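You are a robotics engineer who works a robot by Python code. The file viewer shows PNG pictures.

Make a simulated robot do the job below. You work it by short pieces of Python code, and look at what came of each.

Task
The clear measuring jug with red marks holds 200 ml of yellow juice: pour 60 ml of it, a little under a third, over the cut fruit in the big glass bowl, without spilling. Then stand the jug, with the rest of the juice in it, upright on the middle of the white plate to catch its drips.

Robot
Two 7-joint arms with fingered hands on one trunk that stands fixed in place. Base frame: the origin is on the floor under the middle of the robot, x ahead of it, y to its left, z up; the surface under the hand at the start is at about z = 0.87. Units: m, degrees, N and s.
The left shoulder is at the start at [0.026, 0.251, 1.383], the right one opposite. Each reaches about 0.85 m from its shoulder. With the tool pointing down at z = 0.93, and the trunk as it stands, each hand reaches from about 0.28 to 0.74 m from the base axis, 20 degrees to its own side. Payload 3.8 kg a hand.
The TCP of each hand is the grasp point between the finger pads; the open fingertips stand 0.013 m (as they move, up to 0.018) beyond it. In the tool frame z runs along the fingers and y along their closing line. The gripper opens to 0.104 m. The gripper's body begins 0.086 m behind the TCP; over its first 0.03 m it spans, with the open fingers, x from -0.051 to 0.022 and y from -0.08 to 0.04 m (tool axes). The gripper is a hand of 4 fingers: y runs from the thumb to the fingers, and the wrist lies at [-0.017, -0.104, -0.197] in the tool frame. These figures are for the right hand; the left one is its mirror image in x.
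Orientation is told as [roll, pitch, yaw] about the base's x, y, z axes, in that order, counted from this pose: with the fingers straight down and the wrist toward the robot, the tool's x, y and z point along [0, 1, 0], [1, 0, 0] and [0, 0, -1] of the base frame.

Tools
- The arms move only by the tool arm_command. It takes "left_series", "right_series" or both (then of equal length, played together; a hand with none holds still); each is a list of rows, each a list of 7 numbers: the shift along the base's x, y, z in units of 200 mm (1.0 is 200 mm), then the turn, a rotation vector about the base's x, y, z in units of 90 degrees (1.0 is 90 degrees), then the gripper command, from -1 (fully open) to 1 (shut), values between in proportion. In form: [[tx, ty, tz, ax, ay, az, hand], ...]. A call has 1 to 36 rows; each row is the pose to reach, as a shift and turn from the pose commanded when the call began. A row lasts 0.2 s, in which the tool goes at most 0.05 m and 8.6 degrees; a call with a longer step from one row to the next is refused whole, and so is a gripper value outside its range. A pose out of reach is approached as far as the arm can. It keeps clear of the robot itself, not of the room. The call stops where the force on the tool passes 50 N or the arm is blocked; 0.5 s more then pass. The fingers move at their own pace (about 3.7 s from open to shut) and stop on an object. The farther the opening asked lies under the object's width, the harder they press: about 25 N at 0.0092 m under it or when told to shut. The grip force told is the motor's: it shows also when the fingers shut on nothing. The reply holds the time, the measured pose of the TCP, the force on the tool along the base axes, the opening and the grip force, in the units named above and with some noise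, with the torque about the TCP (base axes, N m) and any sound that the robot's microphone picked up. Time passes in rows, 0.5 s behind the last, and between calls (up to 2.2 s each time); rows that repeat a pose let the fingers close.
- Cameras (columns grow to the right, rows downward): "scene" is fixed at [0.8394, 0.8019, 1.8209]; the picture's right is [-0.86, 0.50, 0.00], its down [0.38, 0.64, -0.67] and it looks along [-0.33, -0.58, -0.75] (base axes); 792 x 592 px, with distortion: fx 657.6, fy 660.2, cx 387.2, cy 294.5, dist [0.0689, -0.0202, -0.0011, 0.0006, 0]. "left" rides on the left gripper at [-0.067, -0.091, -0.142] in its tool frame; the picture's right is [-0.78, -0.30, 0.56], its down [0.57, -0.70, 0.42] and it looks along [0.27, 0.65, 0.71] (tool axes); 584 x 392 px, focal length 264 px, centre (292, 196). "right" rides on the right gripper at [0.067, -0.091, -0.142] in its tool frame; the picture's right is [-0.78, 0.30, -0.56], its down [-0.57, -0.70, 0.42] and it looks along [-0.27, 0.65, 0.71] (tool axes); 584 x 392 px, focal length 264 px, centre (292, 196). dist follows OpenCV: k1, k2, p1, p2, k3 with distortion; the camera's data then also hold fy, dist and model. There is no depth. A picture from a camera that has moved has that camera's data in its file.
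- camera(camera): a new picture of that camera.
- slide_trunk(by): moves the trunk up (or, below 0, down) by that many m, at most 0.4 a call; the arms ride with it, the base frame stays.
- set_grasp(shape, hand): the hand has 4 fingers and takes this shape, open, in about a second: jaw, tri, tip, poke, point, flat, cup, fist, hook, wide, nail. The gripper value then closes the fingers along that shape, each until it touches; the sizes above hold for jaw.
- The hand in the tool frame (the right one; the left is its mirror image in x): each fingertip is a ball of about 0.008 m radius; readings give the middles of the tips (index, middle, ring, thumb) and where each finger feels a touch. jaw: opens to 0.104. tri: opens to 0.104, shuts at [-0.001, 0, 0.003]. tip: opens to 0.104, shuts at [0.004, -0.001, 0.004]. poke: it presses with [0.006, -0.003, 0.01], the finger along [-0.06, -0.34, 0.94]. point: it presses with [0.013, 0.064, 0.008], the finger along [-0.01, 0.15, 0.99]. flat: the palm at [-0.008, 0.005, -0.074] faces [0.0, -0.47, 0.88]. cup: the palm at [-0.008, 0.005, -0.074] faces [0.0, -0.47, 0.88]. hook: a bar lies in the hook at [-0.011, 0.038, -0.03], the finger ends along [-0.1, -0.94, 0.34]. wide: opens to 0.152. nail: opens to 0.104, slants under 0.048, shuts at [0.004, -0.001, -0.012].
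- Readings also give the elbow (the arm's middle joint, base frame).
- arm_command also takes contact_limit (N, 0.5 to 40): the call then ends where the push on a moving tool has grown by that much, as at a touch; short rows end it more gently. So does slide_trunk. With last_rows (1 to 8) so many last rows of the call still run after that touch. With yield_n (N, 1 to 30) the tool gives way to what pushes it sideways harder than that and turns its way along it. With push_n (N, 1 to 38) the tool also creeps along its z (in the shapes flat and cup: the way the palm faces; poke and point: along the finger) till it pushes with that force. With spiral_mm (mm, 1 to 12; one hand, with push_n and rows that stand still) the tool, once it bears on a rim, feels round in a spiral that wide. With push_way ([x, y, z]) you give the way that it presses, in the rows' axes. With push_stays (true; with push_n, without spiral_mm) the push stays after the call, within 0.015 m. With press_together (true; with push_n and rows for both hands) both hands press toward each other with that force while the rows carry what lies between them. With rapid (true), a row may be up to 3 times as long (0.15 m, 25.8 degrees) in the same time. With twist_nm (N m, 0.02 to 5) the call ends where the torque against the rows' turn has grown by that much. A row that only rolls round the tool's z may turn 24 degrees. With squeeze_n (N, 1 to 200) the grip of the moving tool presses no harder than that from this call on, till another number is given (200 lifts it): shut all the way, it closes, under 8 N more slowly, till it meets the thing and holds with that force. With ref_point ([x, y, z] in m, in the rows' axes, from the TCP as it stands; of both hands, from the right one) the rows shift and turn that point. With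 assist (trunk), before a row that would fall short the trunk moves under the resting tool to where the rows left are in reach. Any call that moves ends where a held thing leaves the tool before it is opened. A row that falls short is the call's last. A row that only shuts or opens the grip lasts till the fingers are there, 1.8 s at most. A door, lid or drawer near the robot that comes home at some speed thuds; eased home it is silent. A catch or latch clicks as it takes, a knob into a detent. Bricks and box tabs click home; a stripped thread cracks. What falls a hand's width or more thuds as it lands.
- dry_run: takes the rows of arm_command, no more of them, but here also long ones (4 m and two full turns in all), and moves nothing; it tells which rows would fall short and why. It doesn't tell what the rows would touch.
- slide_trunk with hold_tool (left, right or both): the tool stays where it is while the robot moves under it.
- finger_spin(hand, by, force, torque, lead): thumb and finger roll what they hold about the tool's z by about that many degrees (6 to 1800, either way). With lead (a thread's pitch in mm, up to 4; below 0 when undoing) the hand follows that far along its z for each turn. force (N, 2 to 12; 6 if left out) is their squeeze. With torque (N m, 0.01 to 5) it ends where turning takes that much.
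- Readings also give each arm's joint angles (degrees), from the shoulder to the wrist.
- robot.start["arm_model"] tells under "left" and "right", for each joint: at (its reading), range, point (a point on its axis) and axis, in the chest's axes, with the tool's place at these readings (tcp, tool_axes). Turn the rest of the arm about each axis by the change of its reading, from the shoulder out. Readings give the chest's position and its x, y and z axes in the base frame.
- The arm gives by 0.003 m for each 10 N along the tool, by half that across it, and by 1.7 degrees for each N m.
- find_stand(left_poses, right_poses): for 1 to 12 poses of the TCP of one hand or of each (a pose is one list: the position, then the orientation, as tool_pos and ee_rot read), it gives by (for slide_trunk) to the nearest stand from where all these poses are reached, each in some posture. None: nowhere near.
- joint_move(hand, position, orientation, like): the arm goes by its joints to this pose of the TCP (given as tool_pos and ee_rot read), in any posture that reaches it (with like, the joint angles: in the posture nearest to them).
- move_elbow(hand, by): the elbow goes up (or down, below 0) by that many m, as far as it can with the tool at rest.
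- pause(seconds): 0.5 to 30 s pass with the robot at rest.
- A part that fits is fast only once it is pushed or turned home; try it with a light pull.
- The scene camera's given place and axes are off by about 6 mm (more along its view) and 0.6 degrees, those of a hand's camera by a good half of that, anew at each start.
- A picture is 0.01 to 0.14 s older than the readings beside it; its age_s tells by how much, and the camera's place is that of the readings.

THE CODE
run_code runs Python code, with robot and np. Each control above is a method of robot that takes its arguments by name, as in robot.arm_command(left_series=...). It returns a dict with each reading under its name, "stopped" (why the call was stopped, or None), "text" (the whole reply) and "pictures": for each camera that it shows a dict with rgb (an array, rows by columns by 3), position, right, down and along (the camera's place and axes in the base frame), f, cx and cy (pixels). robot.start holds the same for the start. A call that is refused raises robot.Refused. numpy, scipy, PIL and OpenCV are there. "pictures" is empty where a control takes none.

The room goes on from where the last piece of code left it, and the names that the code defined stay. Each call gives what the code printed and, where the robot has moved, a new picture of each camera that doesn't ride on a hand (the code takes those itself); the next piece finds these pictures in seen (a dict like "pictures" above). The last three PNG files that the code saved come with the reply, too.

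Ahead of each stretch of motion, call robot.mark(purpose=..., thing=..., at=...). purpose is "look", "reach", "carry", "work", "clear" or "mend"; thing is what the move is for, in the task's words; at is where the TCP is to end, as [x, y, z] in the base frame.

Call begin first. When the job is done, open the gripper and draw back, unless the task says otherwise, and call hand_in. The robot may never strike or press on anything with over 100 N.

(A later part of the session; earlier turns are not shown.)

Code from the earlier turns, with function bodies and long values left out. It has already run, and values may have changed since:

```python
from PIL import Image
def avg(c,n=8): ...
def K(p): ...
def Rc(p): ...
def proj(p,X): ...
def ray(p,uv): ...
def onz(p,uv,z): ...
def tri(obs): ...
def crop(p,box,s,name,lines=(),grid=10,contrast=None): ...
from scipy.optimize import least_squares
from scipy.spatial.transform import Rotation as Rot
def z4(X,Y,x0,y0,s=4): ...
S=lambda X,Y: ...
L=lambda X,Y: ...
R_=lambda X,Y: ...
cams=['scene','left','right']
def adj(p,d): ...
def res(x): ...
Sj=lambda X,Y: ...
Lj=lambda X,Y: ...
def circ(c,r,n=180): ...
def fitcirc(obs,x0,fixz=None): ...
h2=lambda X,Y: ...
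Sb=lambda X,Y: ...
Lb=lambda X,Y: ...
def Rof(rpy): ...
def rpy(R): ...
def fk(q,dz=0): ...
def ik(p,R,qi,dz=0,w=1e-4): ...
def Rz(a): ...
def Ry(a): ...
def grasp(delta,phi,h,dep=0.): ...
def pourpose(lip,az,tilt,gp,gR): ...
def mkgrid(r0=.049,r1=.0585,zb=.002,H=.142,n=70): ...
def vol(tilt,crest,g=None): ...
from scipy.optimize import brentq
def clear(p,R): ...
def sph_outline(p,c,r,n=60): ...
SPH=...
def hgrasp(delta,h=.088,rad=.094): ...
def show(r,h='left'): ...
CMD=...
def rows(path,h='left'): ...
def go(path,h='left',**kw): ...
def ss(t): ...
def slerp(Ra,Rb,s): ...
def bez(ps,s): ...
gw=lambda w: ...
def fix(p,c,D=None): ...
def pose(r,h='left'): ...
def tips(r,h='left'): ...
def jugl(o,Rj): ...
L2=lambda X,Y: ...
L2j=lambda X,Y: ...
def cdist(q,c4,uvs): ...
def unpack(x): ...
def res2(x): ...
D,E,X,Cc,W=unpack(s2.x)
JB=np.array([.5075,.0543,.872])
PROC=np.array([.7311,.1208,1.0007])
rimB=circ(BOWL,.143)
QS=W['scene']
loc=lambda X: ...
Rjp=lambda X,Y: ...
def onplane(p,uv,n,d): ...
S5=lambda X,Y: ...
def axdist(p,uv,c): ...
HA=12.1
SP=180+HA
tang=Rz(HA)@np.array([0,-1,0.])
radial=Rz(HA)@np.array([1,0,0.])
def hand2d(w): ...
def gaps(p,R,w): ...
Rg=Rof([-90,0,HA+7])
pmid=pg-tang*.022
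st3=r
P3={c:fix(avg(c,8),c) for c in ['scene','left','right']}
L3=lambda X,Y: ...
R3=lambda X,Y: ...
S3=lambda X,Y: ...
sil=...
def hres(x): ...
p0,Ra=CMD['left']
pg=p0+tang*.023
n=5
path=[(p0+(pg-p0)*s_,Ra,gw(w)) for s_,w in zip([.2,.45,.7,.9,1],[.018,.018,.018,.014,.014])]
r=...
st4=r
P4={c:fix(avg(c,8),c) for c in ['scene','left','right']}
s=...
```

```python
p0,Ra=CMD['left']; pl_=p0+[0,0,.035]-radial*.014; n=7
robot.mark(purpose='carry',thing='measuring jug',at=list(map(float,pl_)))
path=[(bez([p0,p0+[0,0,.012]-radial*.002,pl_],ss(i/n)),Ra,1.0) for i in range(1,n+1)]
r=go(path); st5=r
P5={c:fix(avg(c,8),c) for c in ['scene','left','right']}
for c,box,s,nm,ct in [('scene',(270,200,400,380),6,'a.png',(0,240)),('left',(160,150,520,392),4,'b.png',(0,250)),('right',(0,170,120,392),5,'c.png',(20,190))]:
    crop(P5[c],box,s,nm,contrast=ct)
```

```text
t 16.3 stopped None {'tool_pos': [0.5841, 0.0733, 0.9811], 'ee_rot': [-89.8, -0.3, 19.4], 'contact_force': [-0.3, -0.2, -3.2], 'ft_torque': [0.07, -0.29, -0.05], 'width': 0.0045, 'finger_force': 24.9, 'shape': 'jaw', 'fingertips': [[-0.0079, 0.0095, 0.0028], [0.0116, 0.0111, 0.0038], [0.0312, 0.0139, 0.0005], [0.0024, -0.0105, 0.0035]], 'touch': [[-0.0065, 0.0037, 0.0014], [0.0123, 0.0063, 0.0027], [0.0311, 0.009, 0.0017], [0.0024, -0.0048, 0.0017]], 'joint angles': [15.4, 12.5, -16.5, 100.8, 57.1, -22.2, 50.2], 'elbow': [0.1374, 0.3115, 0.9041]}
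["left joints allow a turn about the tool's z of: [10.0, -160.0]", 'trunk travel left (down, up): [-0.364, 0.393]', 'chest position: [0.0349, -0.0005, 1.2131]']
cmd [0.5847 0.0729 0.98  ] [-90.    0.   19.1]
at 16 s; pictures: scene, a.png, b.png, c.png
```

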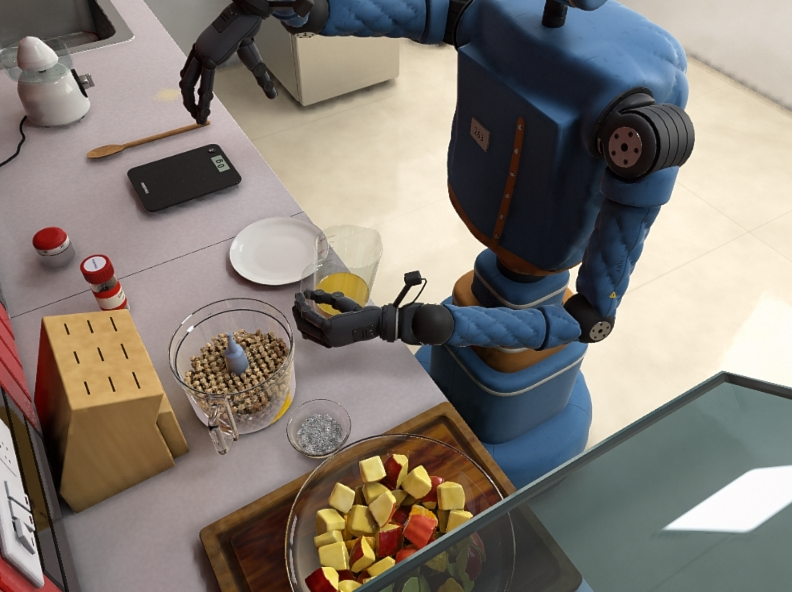

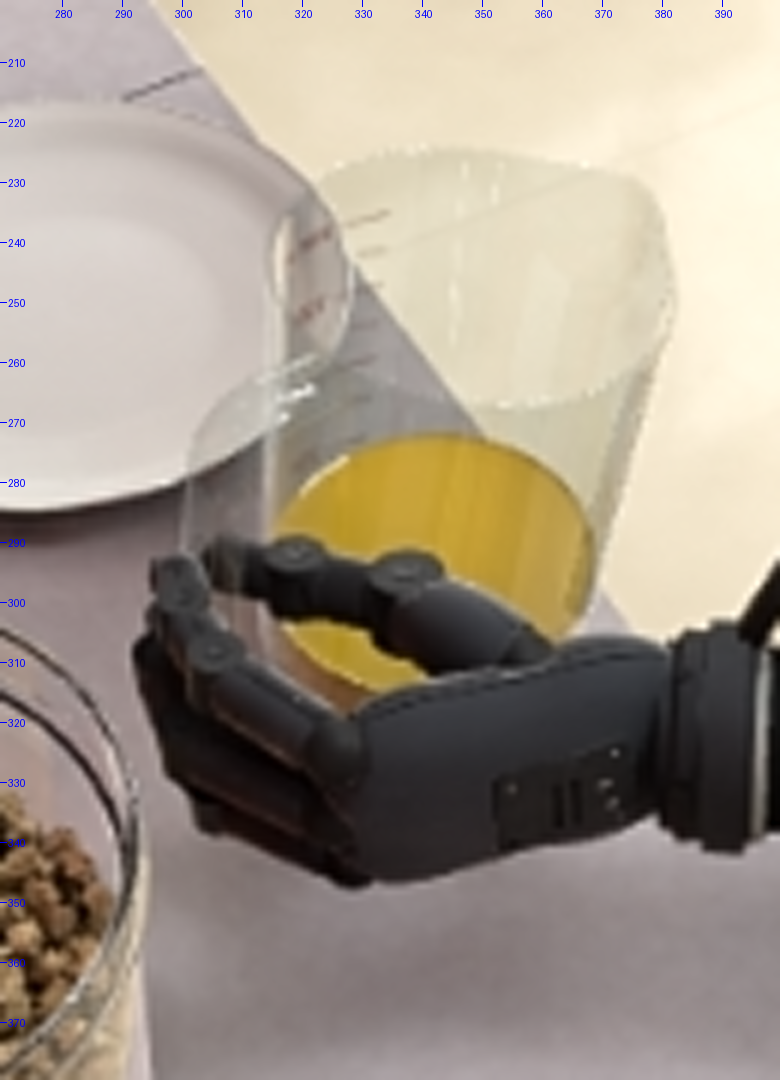

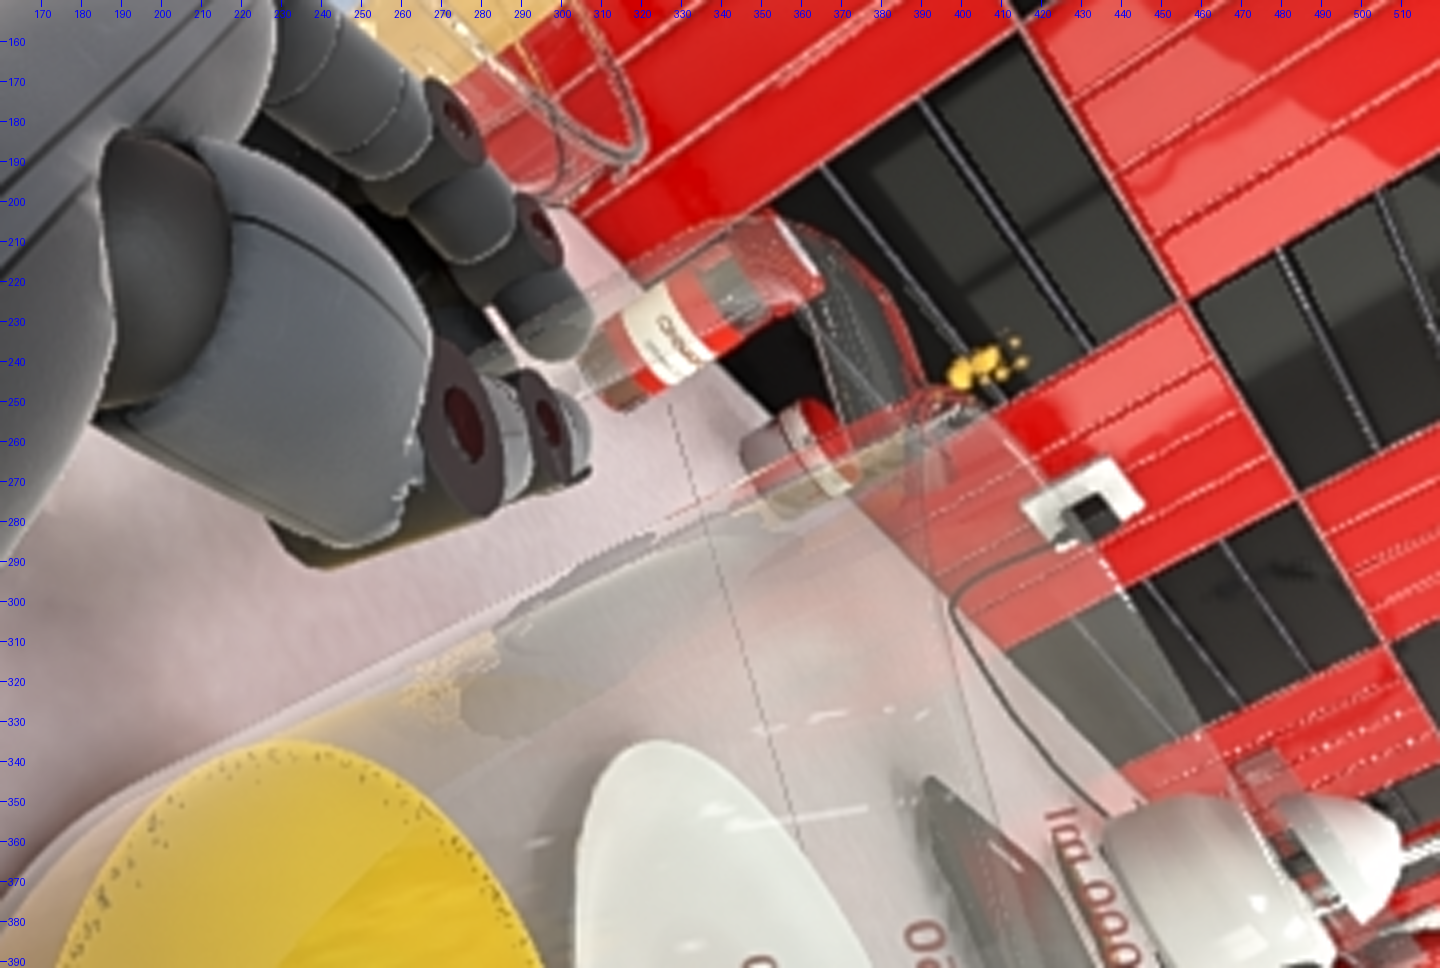

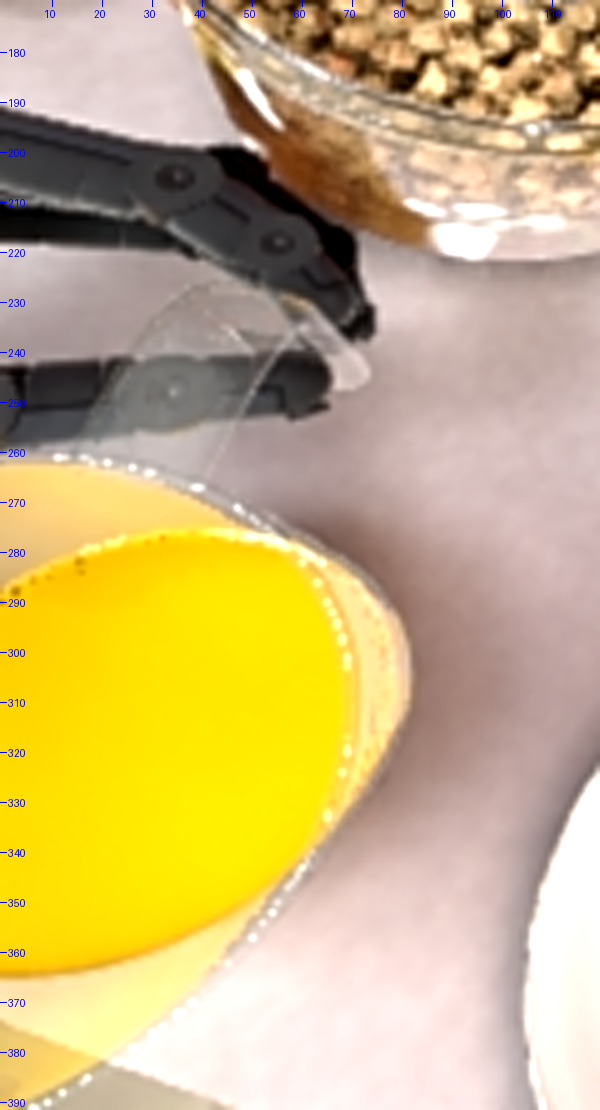

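```python
r=robot.pause(seconds=3); show(r); st6=r
P6={c:fix(avg(c,8),c) for c in ['scene','left','right']}
H=.1427; RO0=.0507; RO1=.0592
def jpose(x):  # x: base xyz, azimuth, tilt, side roll
    return np.array(x[:3]),Rz(x[3])@Rot.from_euler('x',x[5],degrees=True).as_matrix()@Ry(x[4])
def pdist(E,uvs,closed=True):
    A=E if closed else E[:-1]; B=np.roll(E,-1,0) if closed else E[1:]; out=[]
    for uv in np.array(uvs):
        i=np.argmin(np.sum(((A+B)/2-uv)**2,1)); a,b=A[i],B[i]; t=(b-a)/np.linalg.norm(b-a)
        out.append(t[0]*(uv-a)[1]-t[1]*(uv-a)[0])
    return np.array(out)
def wallres(p,uvs,o,Rj,c=(0,0),r0=RO0,r1=RO1):
    oc=(p['position']-o)@Rj-[c[0],c[1],0]; out=[]
    for d in ray(p,uvs)@Rj:
        t0=-(oc[:2]@d[:2])/(d[:2]@d[:2]); t=t0+np.linspace(-.05,.05,101); X=oc+t[:,None]*d
        out.append(np.min(np.hypot(X[:,0],X[:,1])-(r0+(r1-r0)*X[:,2]/H))/t0*p['f'])
    return np.array(out)
def handres(p,uvs,o,Rj):
    oc=(p['position']-o)@Rj; out=[]
    for d in ray(p,uvs)@Rj:
        n=np.array([d[1],-d[0]]); n/=np.linalg.norm(n); v=np.array([-.0945,0])-oc[:2]
        out.append((abs(v@n)-np.hypot(.0043*n[0],.0115*n[1]))/np.linalg.norm(oc)*p['f'])
    return np.array(out)
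def fitjug(obs,x0,st=None):
    def f(x):
        o,Rj=jpose(x); r_=[]
        for kind,p,uvs,s in obs:
            if kind=='rim': r_+=list(pdist(proj(p,o+circ([0,0,H],.0595)@Rj.T),uvs)/s)
            if kind=='base': r_+=list(pdist(proj(p,o+circ([0,0,.001],.050)@Rj.T),uvs)/s)
            if kind=='wall': r_+=list(wallres(p,uvs,o,Rj)/s)
            if kind=='handle': r_+=list(handres(p,uvs,o,Rj)/s)
            if kind=='lip': r_+=list((proj(p,o+Rj@[.0715,0,H])[0]-uvs)/s)
        if st is not None:
            t=(tips(st)-o)@Rj; r_+=list((((t[0]+t[1])/4+t[3]/2)-[-.0945,0,.072])/[.001,.002,.002])
        return np.array(r_)
    s=least_squares(f,x0,x_scale=[.01,.01,.01,5,5,5],diff_step=None,loss='soft_l1')
    return s.x,s.fun
S6=lambda X,Y:z4(X,Y,270,200,6); L6=lambda X,Y:z4(X,Y,160,150,4); R6=lambda X,Y:z4(X,Y,0,170,5)
obs=[('rim',P5['scene'],[S6(*a) for a in [(268,255),(300,185),(370,152),(450,147),(678,300),(650,365),(580,400),(510,408),(420,390)]],1),
('rim',P5['right'],[R6(*a) for a in [(60,457),(150,472),(240,508),(320,580),(349,670),(328,815),(252,935),(125,1050),(35,1105)]],1.5),
('wall',P5['scene'],[S6(650,400),S6(610,530)],1),
('wall',P5['left'],[L6(*a) for a in [(150,773),(300,700),(450,628),(700,502)]],1),
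('rim',P5['left'],[L6(*a) for a in [(960,395),(1010,435),(1130,600),(1215,750)]],2),
('handle',P5['left'],[L6(*a) for a in [(560,302),(680,243),(590,392),(740,342)]],2)]
x5,fun=fitjug(obs,[.5,.055,.89,192,9,0],st5); print(np.round(x5,4),np.round(fun,1))
d=np.abs(P6['left']['rgbf']-P5['left']['rgbf'])
Image.fromarray(np.clip(d*5,0,255).astype(np.uint8)).resize((1168,784)).save('a.png')
crop(P6['left'],(160,150,520,392),4,'b.png',lines=jugl(*jpose(x5)))
```

```text
t 19.3 stopped None {'tool_pos': [0.5842, 0.0731, 0.9808], 'ee_rot': [-89.8, -0.3, 19.3], 'contact_force': [0.0, -0.1, -3.9], 'mean force': [-0.31, 0.1, -3.57], 'ft_torque': [0.08, -0.3, -0.02], 'width': 0.0036, 'finger_force': 25.4, 'shape': 'jaw', 'fingertips': [[-0.0079, 0.0095, 0.0028], [0.0116, 0.0111, 0.0038], [0.031, 0.0136, 0.0007], [0.001, -0.0108, 0.0026]], 'touch': [[-0.0067, 0.0037, 0.0017], [0.012, 0.0069, 0.003], [0.0307, 0.0079, 0.0011], [0.0009, -0.0053, 0.0026]], 'joint angles': [15.5, 12.5, -16.5, 100.8, 57.3, -22.1, 50.0], 'elbow': [0.1374, 0.3115, 0.9041]}
['trunk travel left (down, up): [-0.364, 0.393]', 'chest position: [0.035, -0.0004, 1.2131]']
[5.107000e-01 4.400000e-02 8.920000e-01 1.958863e+02 1.116980e+01
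 4.138000e+00] [ 0.1  0.  -0.2 -0.6  0.   0.4  0.3  0.2 -0.6 -1.  -0.9 -0.4  0.5  0.2
  0.4  0.2  0.1  0.1  0.1  0.2 -0.2 -0.1 -0.2  0.9  0.5  0.4  0.2  0.
  1.2  0.8 -0.5  1.5  0.4  0.8 -0.9]
at 19 s; pictures: scene, a.png, b.png
```

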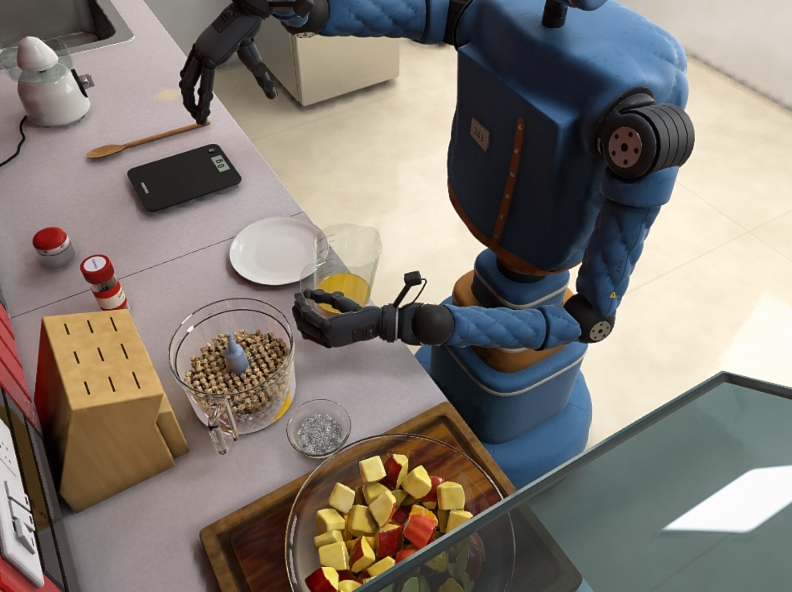

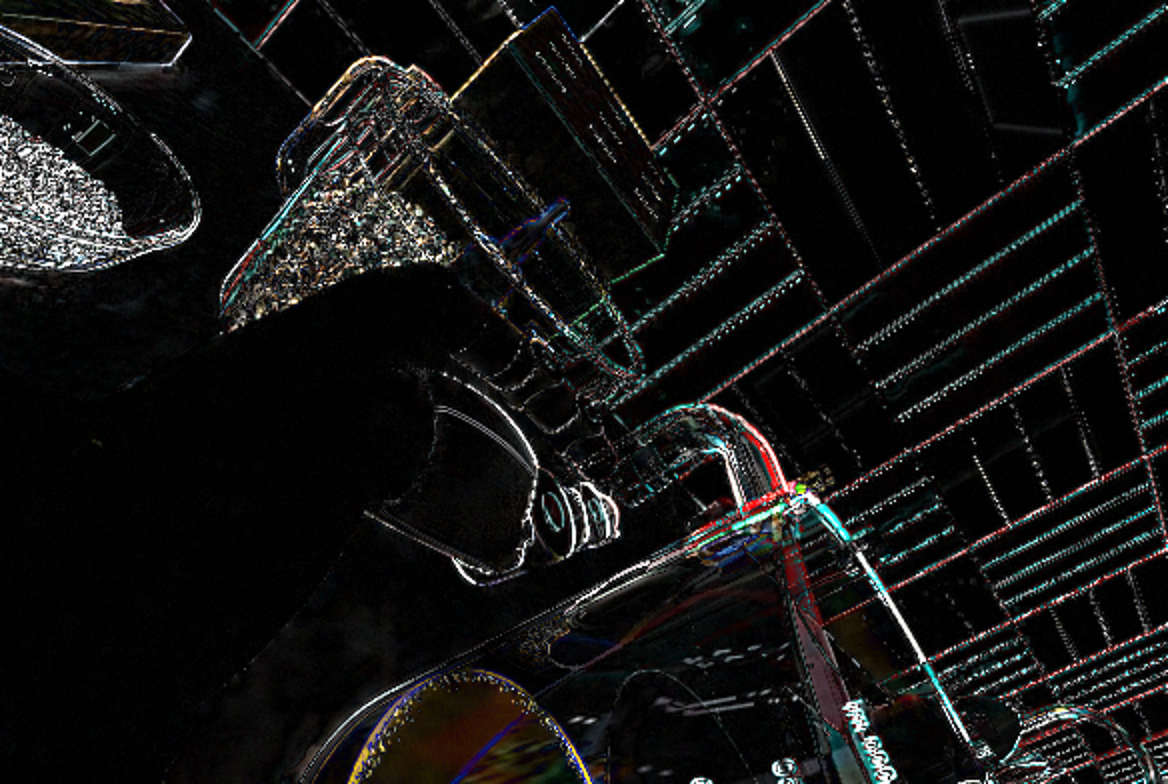

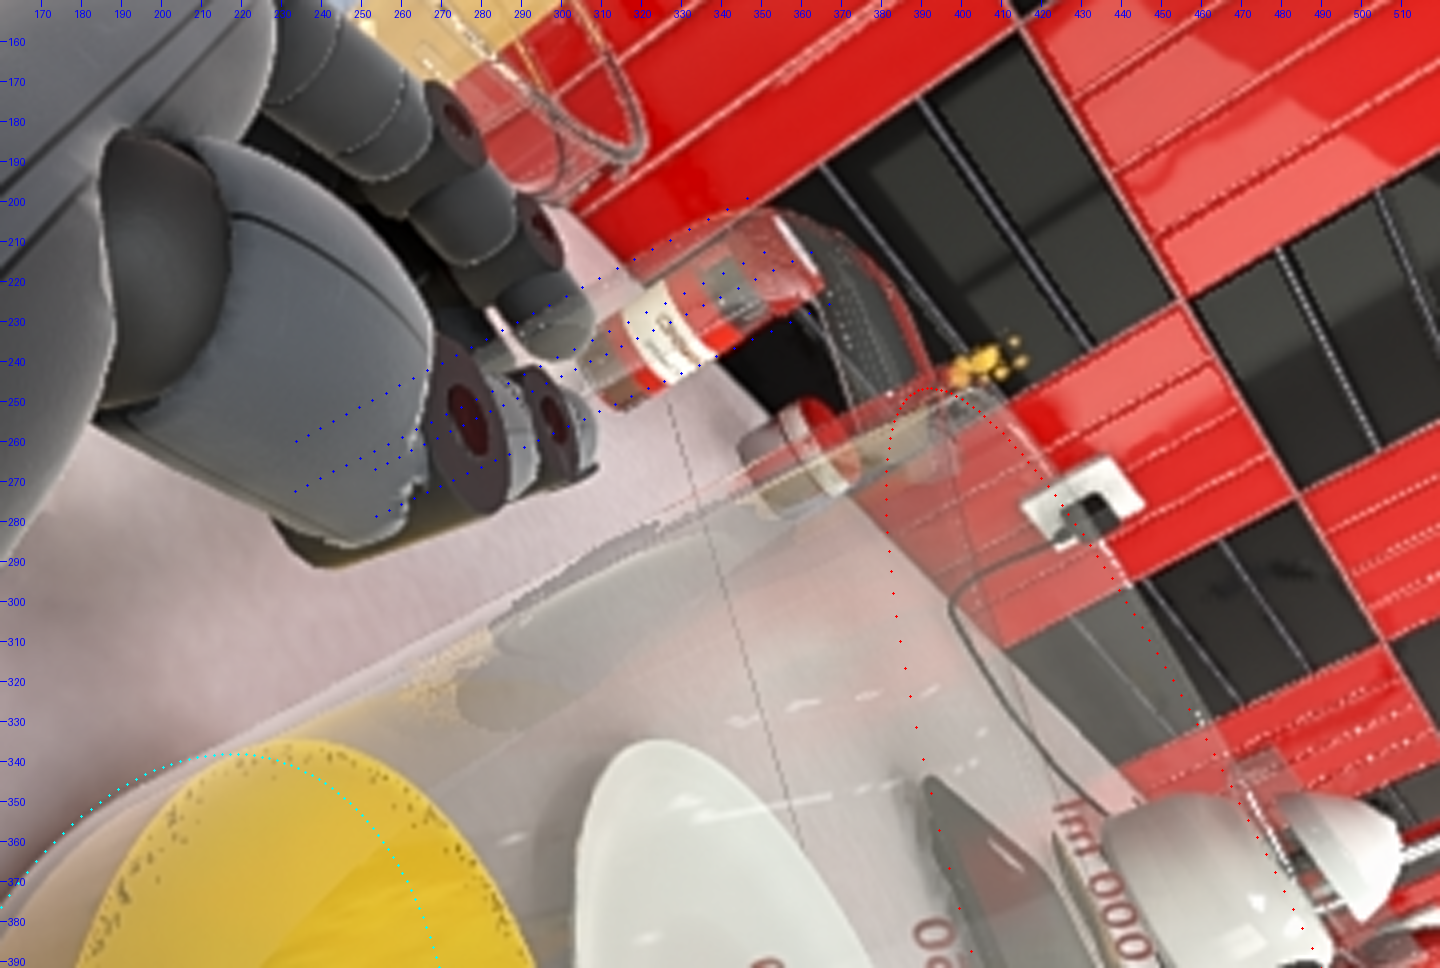

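```python
np.set_printoptions(suppress=True)
def ingrip(x,st):
    o,Rj=jpose(x); p,R=pose(st); return Rj.T@(p-o),Rj.T@R
gp5,gR5=ingrip(x5,st5)
gp4,gR4=ingrip([*(JB-radial*.0015),SP,0,0],st4)
print(gp4,gp5,Rot.from_matrix(gR5@gR4.T).as_rotvec(degrees=True))
LIP=np.array([.0715,0,H])
def rin(z): return .0485+(.0575-.0485)*z/H
ZB=.0045
def juice_outline(o,Rj,lev,n=240):
    t=np.linspace(0,2*np.pi,n); up=Rj[2]; a=up[0]*np.cos(t)+up[1]*np.sin(t); k=(rin(H)-rin(0))/H
    z=(lev-o[2]-a*rin(0))/(up[2]+a*k); ok=(z>=ZB)
    X=np.c_[rin(z)*np.cos(t),rin(z)*np.sin(t),z]
    if (~ok).any():
        i=np.where(~ok)[0]; X[i]=np.linspace(X[i[0]-1],X[(i[-1]+1)%n],len(i))
    return o+X@Rj.T
for az,lip,nm in [(-60,[.657,.478,1.06],'a.png'),(-42,[.668,.478,1.06],'b.png')]:
    Rj=Rz(az)@Ry(65); o=np.array(lip)-Rj@LIP; pp,RR=pourpose(lip,az,65,gp4,gR4)
    print(az,np.round(pp,3),clear(pp,RR))
    crop(P6['scene'],(280,380,600,592),4,nm,grid=20,lines=jugl(o,Rj)+[(juice_outline(o,Rj,lip[2]),(255,255,255))]+[(sph_outline(QS,pp+RR@np.array(c),r_),(0,255,0)) for c,r_ in SPH+[((.01,.03,-.06),.03),((.01,.02,-.01),.025)]])
```

```text
[-0.09330175 -0.00077384  0.0731    ] [-0.09445131 -0.00160784  0.07250606] [ -3.85398177 -11.30672535  -4.18494189]
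-60 [0.59  0.593 1.18 ] [np.float64(0.12), np.float64(0.086), np.float64(0.058), np.float64(0.048), np.float64(0.072)]
-42 [0.569 0.566 1.18 ] [np.float64(0.119), np.float64(0.086), np.float64(0.059), np.float64(0.049), np.float64(0.072)]
at 19 s; pictures: a.png, b.png
```

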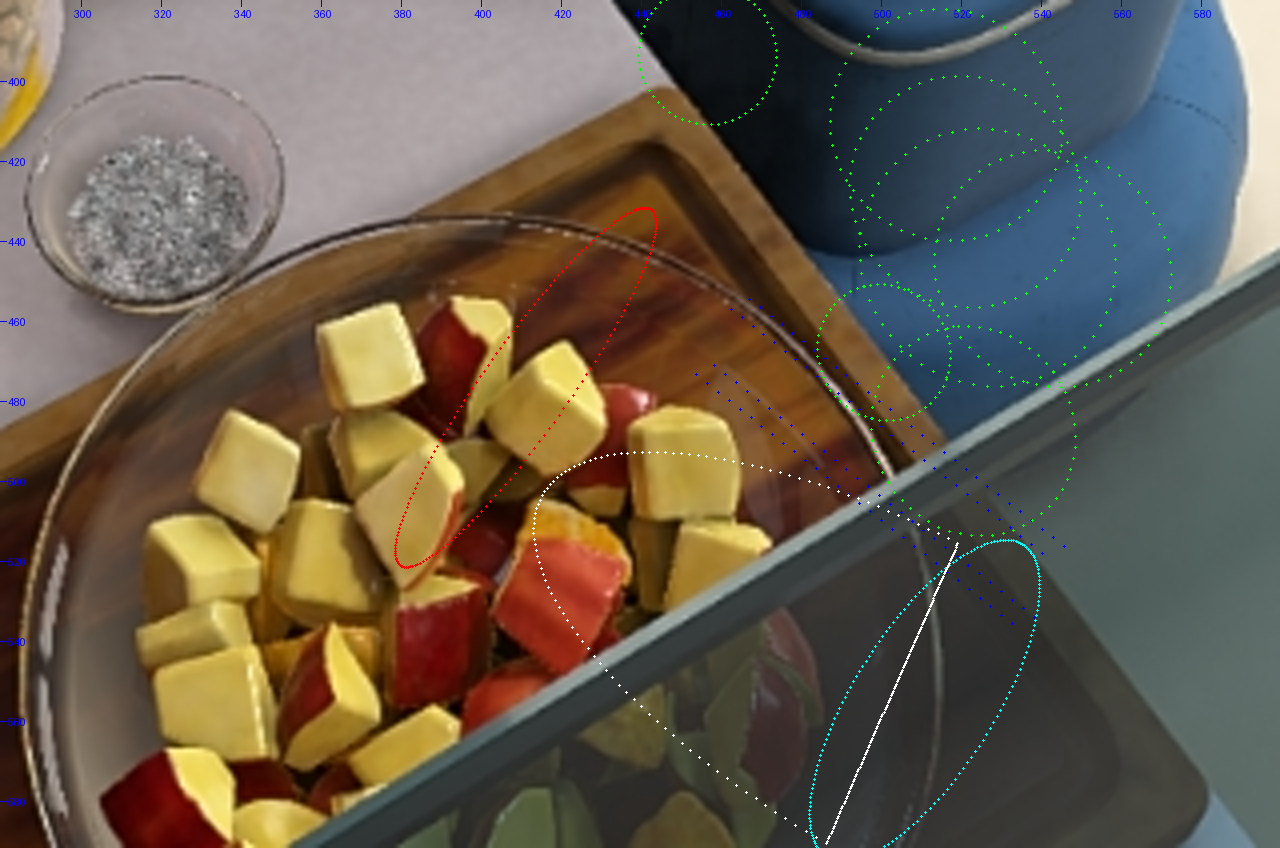

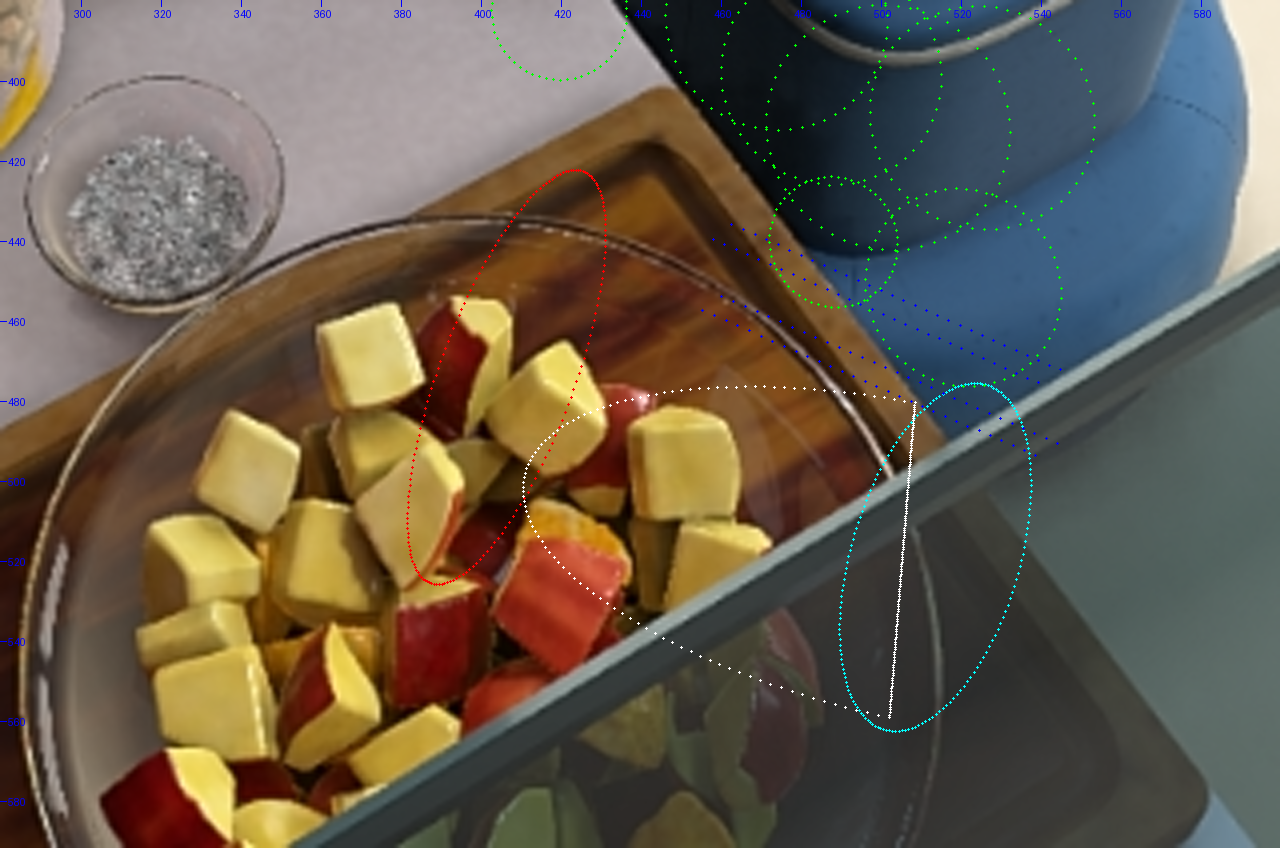

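```python
JP=np.vstack([circ([0,0,z],RO0+(RO1-RO0)*z/H,24) for z in np.linspace(0,H,8)]+[LIP[None]])
def jugof(p,R,gp_,gR_):
    Rj=R@gR_.T; return p-Rj@gp_,Rj
rimP=circ(PROC,.098)
def chk(p,R):
    out=[]
    for a,b in [(gp4,gR4),(gp5,gR5)]:
        o,Rj=jugof(p,R,a,b); X=o+JP@Rj.T
        out.append([np.degrees(np.arccos(Rj[2,2])),X[:,2].min(),np.linalg.norm(X[:,None]-rimB[None],axis=2).min(),np.linalg.norm(X[:,None]-rimP[None],axis=2).min()])
    out=np.array(out)
    kn=min(np.linalg.norm(rimP-(p+R@np.array(c)),axis=1).min()-.009 for c in [(.011,.044,-.034),(.033,.04,-.04),(-.01,.032,-.032),(.03,.011,0)])
    return 'tilt %.0f-%.0f low %.3f bowl %.3f proc %.3f | hand bowl %.3f proc %.3f'%(out[0,0],out[1,0],out[:,1].min(),out[:,2].min(),out[:,3].min(),min(clear(p,R)),kn)
AZ=-45
pe,Re=pourpose([.664,.484,1.125],AZ,42,gp4,gR4); print(pe,rpy(Re))
p0,Ra=CMD['left']; n=30
Rj0=Ra@gR4.T; az0=np.degrees(np.arctan2(Rj0[1,0],Rj0[0,0]))%360; dR=Rz(az0).T@Rj0
path=[]
for i in range(1,n+1):
    s_=ss(i/n); sa=ss((i-3)/(n-3)); st_=ss((i-12)/(n-12))
    Rj=Rz(az0+(AZ%360-az0)*sa)@Ry(42*st_)@slerp(dR,np.eye(3),s_)
    path.append((bez([p0,[.545,.07,1.13],[.535,.33,1.175],pe],s_),Rj@gR4,1.0))
for p,R,g in path[::2]+path[-1:]: print(np.round(p,3),chk(p,R))
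print(robot.dry_run(left_series=rows(path))['text'])
p2_,R2_=pourpose([.668,.48,1.06],AZ,75,gp4,gR4)
print(robot.dry_run(left_series=rows(path+[(p2_,R2_,1.)]))['text'])
```

```text
[0.54392132 0.6029843  1.18355101] [-96.45728947 -41.88124746 144.82630149]
[0.584 0.073 0.981] tilt 0-12 low 0.883 bowl 0.293 proc 0.093 | hand bowl 0.203 proc 0.022
[0.581 0.073 0.992] tilt 0-12 low 0.893 bowl 0.295 proc 0.097 | hand bowl 0.203 proc 0.020
[0.576 0.076 1.012] tilt 0-12 low 0.913 bowl 0.298 proc 0.100 | hand bowl 0.207 proc 0.019
[0.57  0.086 1.036] tilt 0-12 low 0.937 bowl 0.299 proc 0.100 | hand bowl 0.212 proc 0.037
[0.563 0.105 1.063] tilt 0-12 low 0.964 bowl 0.295 proc 0.094 | hand bowl 0.214 proc 0.060
[0.556 0.136 1.09 ] tilt 0-12 low 0.991 bowl 0.274 proc 0.085 | hand bowl 0.215 proc 0.083
[0.551 0.18  1.114] tilt 0-12 low 1.014 bowl 0.241 proc 0.080 | hand bowl 0.210 proc 0.113
[0.546 0.234 1.135] tilt 3-15 low 1.029 bowl 0.192 proc 0.078 | hand bowl 0.198 proc 0.152
[0.543 0.297 1.151] tilt 8-20 low 1.036 bowl 0.133 proc 0.086 | hand bowl 0.179 proc 0.200
[0.541 0.364 1.164] tilt 14-26 low 1.036 bowl 0.078 proc 0.120 | hand bowl 0.155 proc 0.255
[0.541 0.43  1.172] tilt 21-33 low 1.034 bowl 0.034 proc 0.168 | hand bowl 0.132 proc 0.313
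[0.541 0.491 1.178] tilt 28-39 low 1.031 bowl 0.021 proc 0.193 | hand bowl 0.114 proc 0.367
[0.542 0.543 1.181] tilt 34-46 low 1.028 bowl 0.032 proc 0.233 | hand bowl 0.099 proc 0.413
[0.543 0.58  1.183] tilt 39-50 low 1.026 bowl 0.030 proc 0.274 | hand bowl 0.081 proc 0.444
[0.544 0.6   1.183] tilt 42-53 low 1.025 bowl 0.023 proc 0.296 | hand bowl 0.066 proc 0.457
[0.544 0.603 1.184] tilt 42-54 low 1.025 bowl 0.022 proc 0.298 | hand bowl 0.064 proc 0.459
every row is in reach
left fingertips at the last pose, as now bent (base frame): [[0.543, 0.605, 1.196], [0.533, 0.616, 1.183], [0.521, 0.624, 1.17], [0.55, 0.601, 1.176]]
every row is in reach
left fingertips at the last pose, as now bent (base frame): [[0.594, 0.554, 1.212], [0.581, 0.568, 1.21], [0.565, 0.58, 1.206], [0.593, 0.559, 1.192]]
at 19 s; pictures: scene
```

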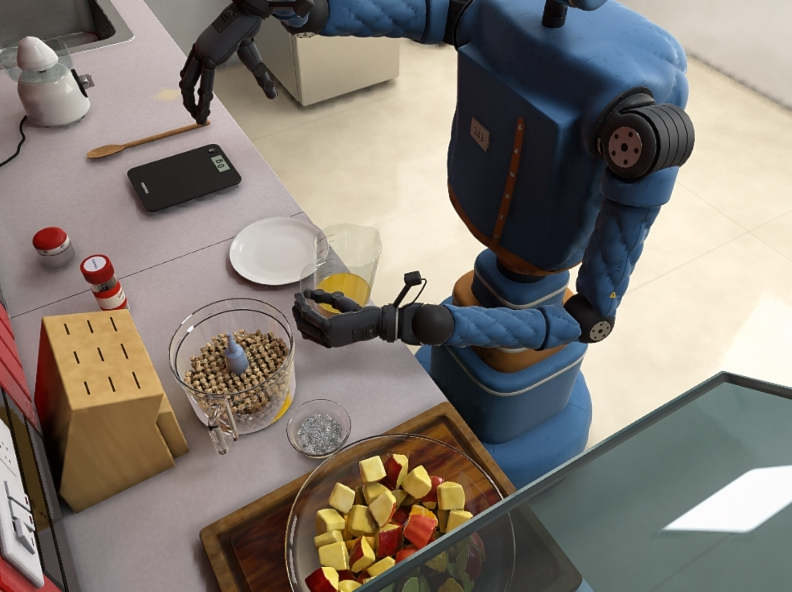

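```python
pe,Re=pourpose([.664,.484,1.135],AZ,41,gp4,gR4)
path=[]
for i in range(1,n+1):
    s_=ss(i/n); sa=ss((i-3)/(n-3)); st_=ss((i-12)/(n-12))
    Rj=Rz(az0+(AZ%360-az0)*sa)@Ry(41*st_)@slerp(dR,np.eye(3),s_)
    path.append((bez([p0,[.545,.07,1.13],[.535,.33,1.205],pe],s_),Rj@gR4,1.0))
print(chk(*path[21][:2]),chk(*path[-1][:2]),sep='\n')
t=robot.dry_run(left_series=rows(path))['text']; print(t)
assert t.startswith('every row')
robot.mark(purpose='carry',thing='measuring jug',at=list(map(float,pe)))
r=go(path); st7=r
P7={c:fix(avg(c,8),c) for c in ['scene','left']}
crop(P7['scene'],(360,380,600,592),5,'a.png',grid=20)
crop(P7['left'],(0,0,584,392),2,'b.png',grid=20)
```

```text
tilt 24-35 low 1.048 bowl 0.035 proc 0.193 | hand bowl 0.134 proc 0.347
tilt 41-53 low 1.032 bowl 0.029 proc 0.303 | hand bowl 0.070 proc 0.463
every row is in reach
left fingertips at the last pose, as now bent (base frame): [[0.542, 0.606, 1.203], [0.533, 0.616, 1.19], [0.52, 0.624, 1.176], [0.55, 0.602, 1.184]]
t 26.5 stopped None {'tool_pos': [0.5435, 0.6038, 1.1902], 'ee_rot': [-96.1, -41.1, 144.9], 'contact_force': [-0.2, 0.3, -4.1], 'ft_torque': [0.13, 0.12, 0.02], 'width': 0.0036, 'finger_force': 25.1, 'shape': 'jaw', 'fingertips': [[-0.0078, 0.0102, 0.0021], [0.011, 0.0093, 0.0034], [0.0301, 0.0119, -0.0012], [-0.0003, -0.0096, 0.0034]], 'touch': [[-0.0089, 0.0048, 0.003], [0.011, 0.0045, 0.0028], [0.0308, 0.0062, -0.0009], [0.0002, -0.0047, 0.0036]], 'joint angles': [30.5, 29.2, 0.3, 94.6, -81.5, -71.9, 122.9], 'elbow': [0.1995, 0.4072, 0.9717]}
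["left joints allow a turn about the tool's z of: [360.0, -290.0]", 'trunk travel left (down, up): [-0.364, 0.393]', 'chest position: [0.0361, 0.0007, 1.2125]']
cmd [0.5432 0.6037 1.1906] [-96.2 -40.9 144.7]
at 27 s; pictures: scene, a.png, b.png
```

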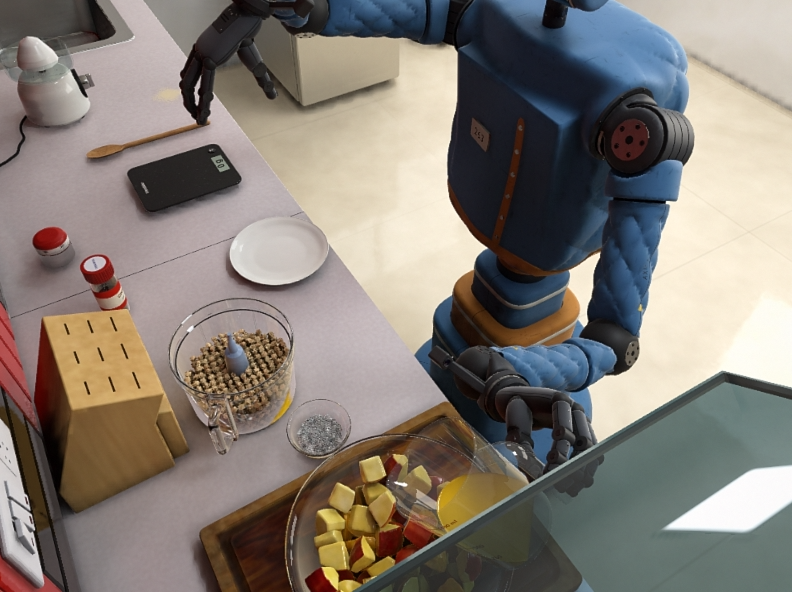

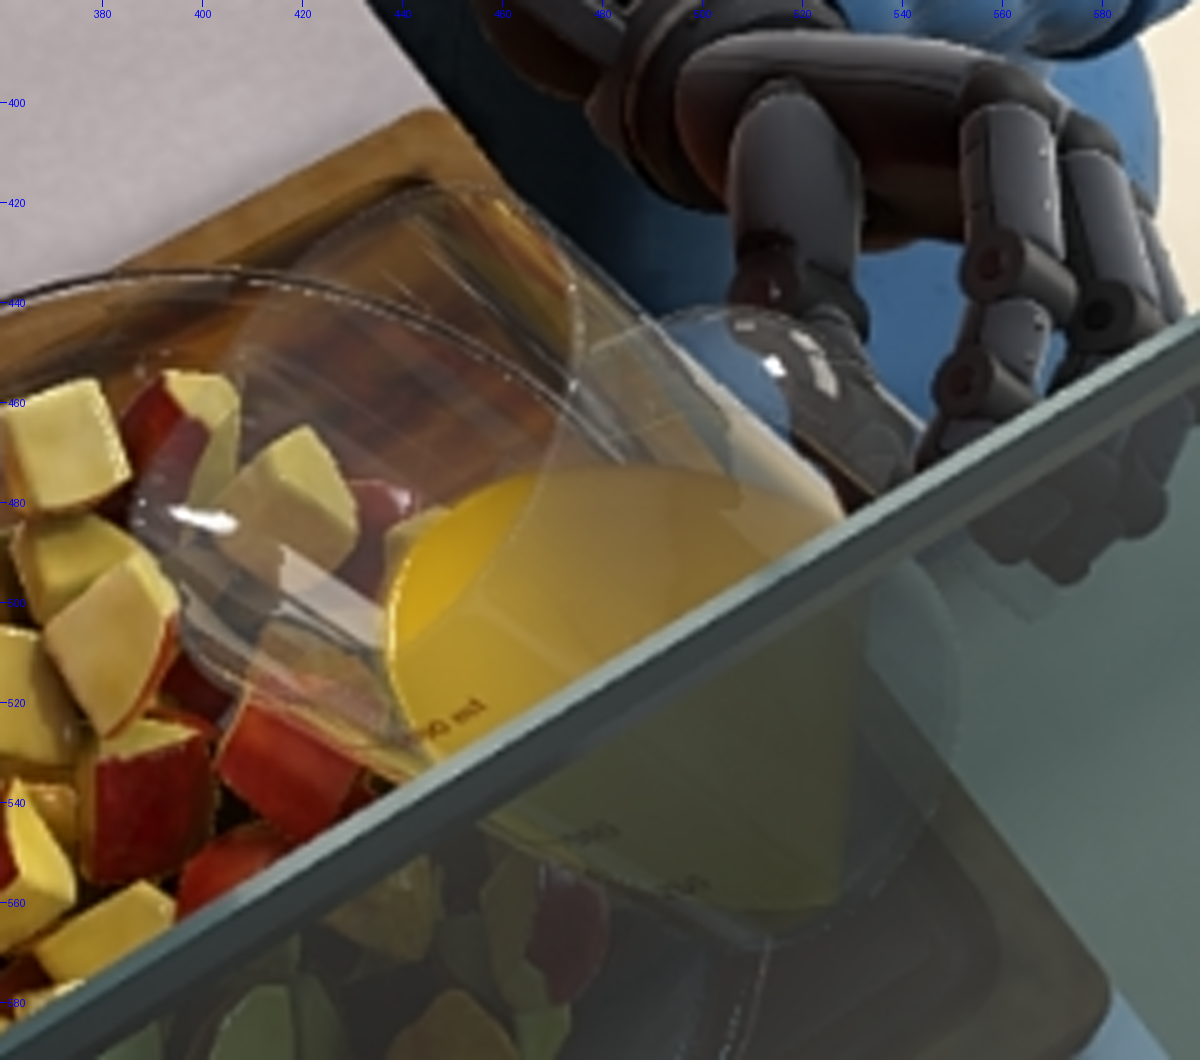

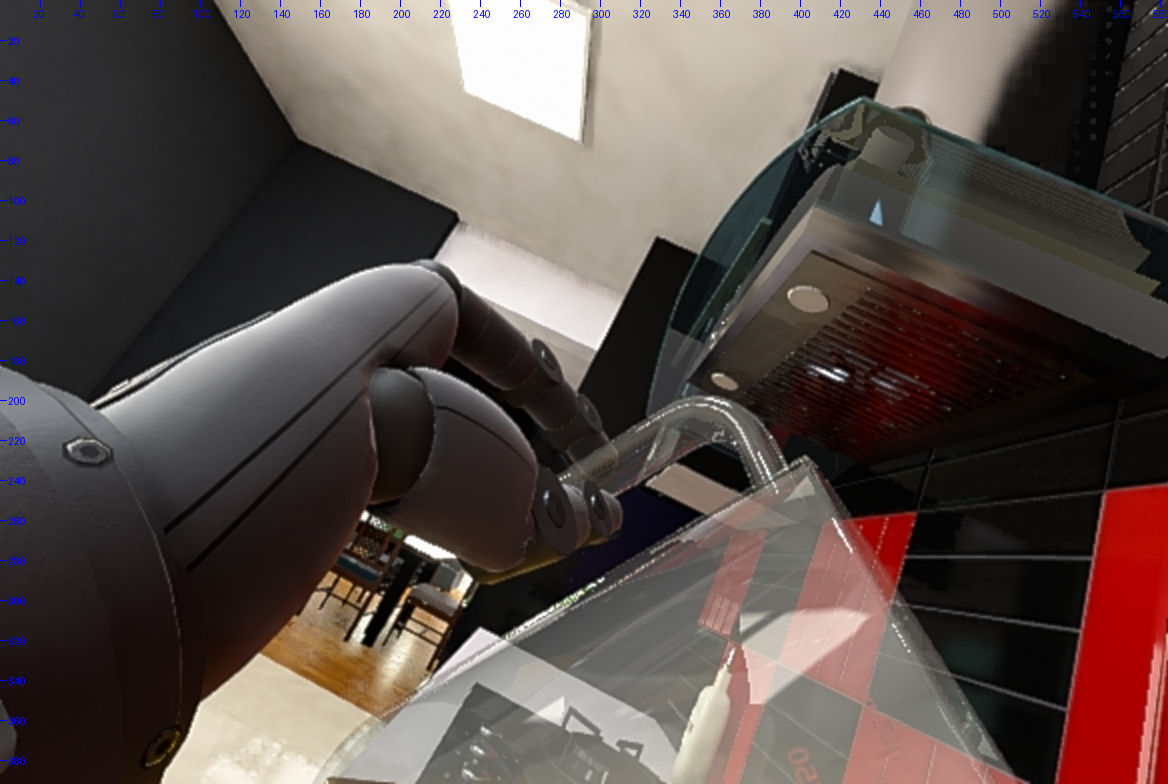

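```python
S7=lambda X,Y:z4(X,Y,360,380,5)
obs=[('rim',P7['scene'],[S7(*a) for a in [(240,330),(300,250),(380,200),(470,187),(540,225),(578,320),(565,420),(520,510),(460,598),(400,645),(250,695),(195,650)]],1),
('base',P7['scene'],[S7(*a) for a in [(915,565),(955,650),(950,760),(900,850),(830,915),(770,948)]],1.5),
('wall',P7['scene'],[S7(*a) for a in [(600,265),(700,360),(800,462),(640,895),(720,935)]],1),
('wall',P7['left'],[h2(*a) for a in [(400,703),(500,640),(600,580),(700,519),(790,465)]],1),
('rim',P7['left'],[h2(*a) for a in [(812,462),(850,520),(920,625),(1025,780)]],1.5),
('handle',P7['left'],[h2(*a) for a in [(600,447),(650,416),(620,492),(672,462)]],2),
('lip',P7['scene'],S7(132,515),2)]
o,Rj=jugof(*pose(st7),gp4,gR4)
x7,fun=fitjug(obs,[*o,AZ,45,0],st7); print(np.round(x7,4),np.round(fun,1))
o,Rj=jpose(x7); gp7,gR7=ingrip(x7,st7); print(gp7,Rot.from_matrix(gR7@gR4.T).as_rotvec(degrees=True),'lip',o+Rj@LIP)
def rin(z): return .0485+(.0571-.0485)*z/H
ZB=.005
ZS=ZB+(np.arange(200)+.5)/200*(H-ZB)
def volume(o,Rj,lev):
    up=Rj[2]; s_=max(np.hypot(up[0],up[1]),1e-4); x=(ZS*up[2]-(lev-o[2]))/s_; r_=rin(ZS); u=np.clip(x/r_,-1,1)
    return np.sum(r_*r_*(np.arccos(u)-u*np.sqrt(1-u*u)))*(H-ZB)/200*1e6
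print('upright',volume(JB,np.eye(3),.9027))
jp=[S7(*a) for a in [(387,620),(400,560),(450,505),(520,474),(620,464),(720,476),(800,502),(400,700),(430,755),(560,840),(700,903),(790,912),(842,850),(857,720),(868,600)]]
s=least_squares(lambda l:pdist(proj(P7['scene'],juice_outline(o,Rj,l[0])[:-1]),jp),[1.10]); print(s.x,np.round(s.fun,1),volume(o,Rj,s.x[0]))
l200=brentq(lambda l:volume(o,Rj,l)-200,1,1.2)
crop(P7['scene'],(360,380,600,592),5,'a.png',grid=20,lines=jugl(o,Rj)+[(juice_outline(o,Rj,l200),(255,255,255))])
crop(P7['left'],(140,170,540,392),3,'b.png',grid=20,lines=jugl(o,Rj))
```

```text
[  0.5584   0.5959   1.0729 -41.5829  45.1361   1.7528] [-1.3  0.5  0.1 -0.6 -0.3  1.3  1.5  0.1  0.6 -0.7 -0.7 -3.   1.   1.1
  1.4  0.3 -0.4 -0.   1.8  1.5  0.2 -4.9 -5.7 -1.6 -0.9 -1.2 -1.  -1.1
  0.7 -0.   0.4  2.2  0.6  0.7  0.2  0.1 -1.  -1.  -0.5  1.4 -0.7]
[-0.09479526 -0.0003479   0.0711881 ] [ 0.75123224 -3.99392694 -3.5564051 ] lip [0.67075934 0.49410355 1.12282095]
upright 196.65718409255305
[1.09206704] [-4.8 -2.9 -1.1 -0.2  0.1  0.7  1.  -4.3 -3.1 -4.9 -0.6  0.7  3.9  4.9
  5.3] 200.32646571559573
at 27 s; pictures: a.png, b.png
```

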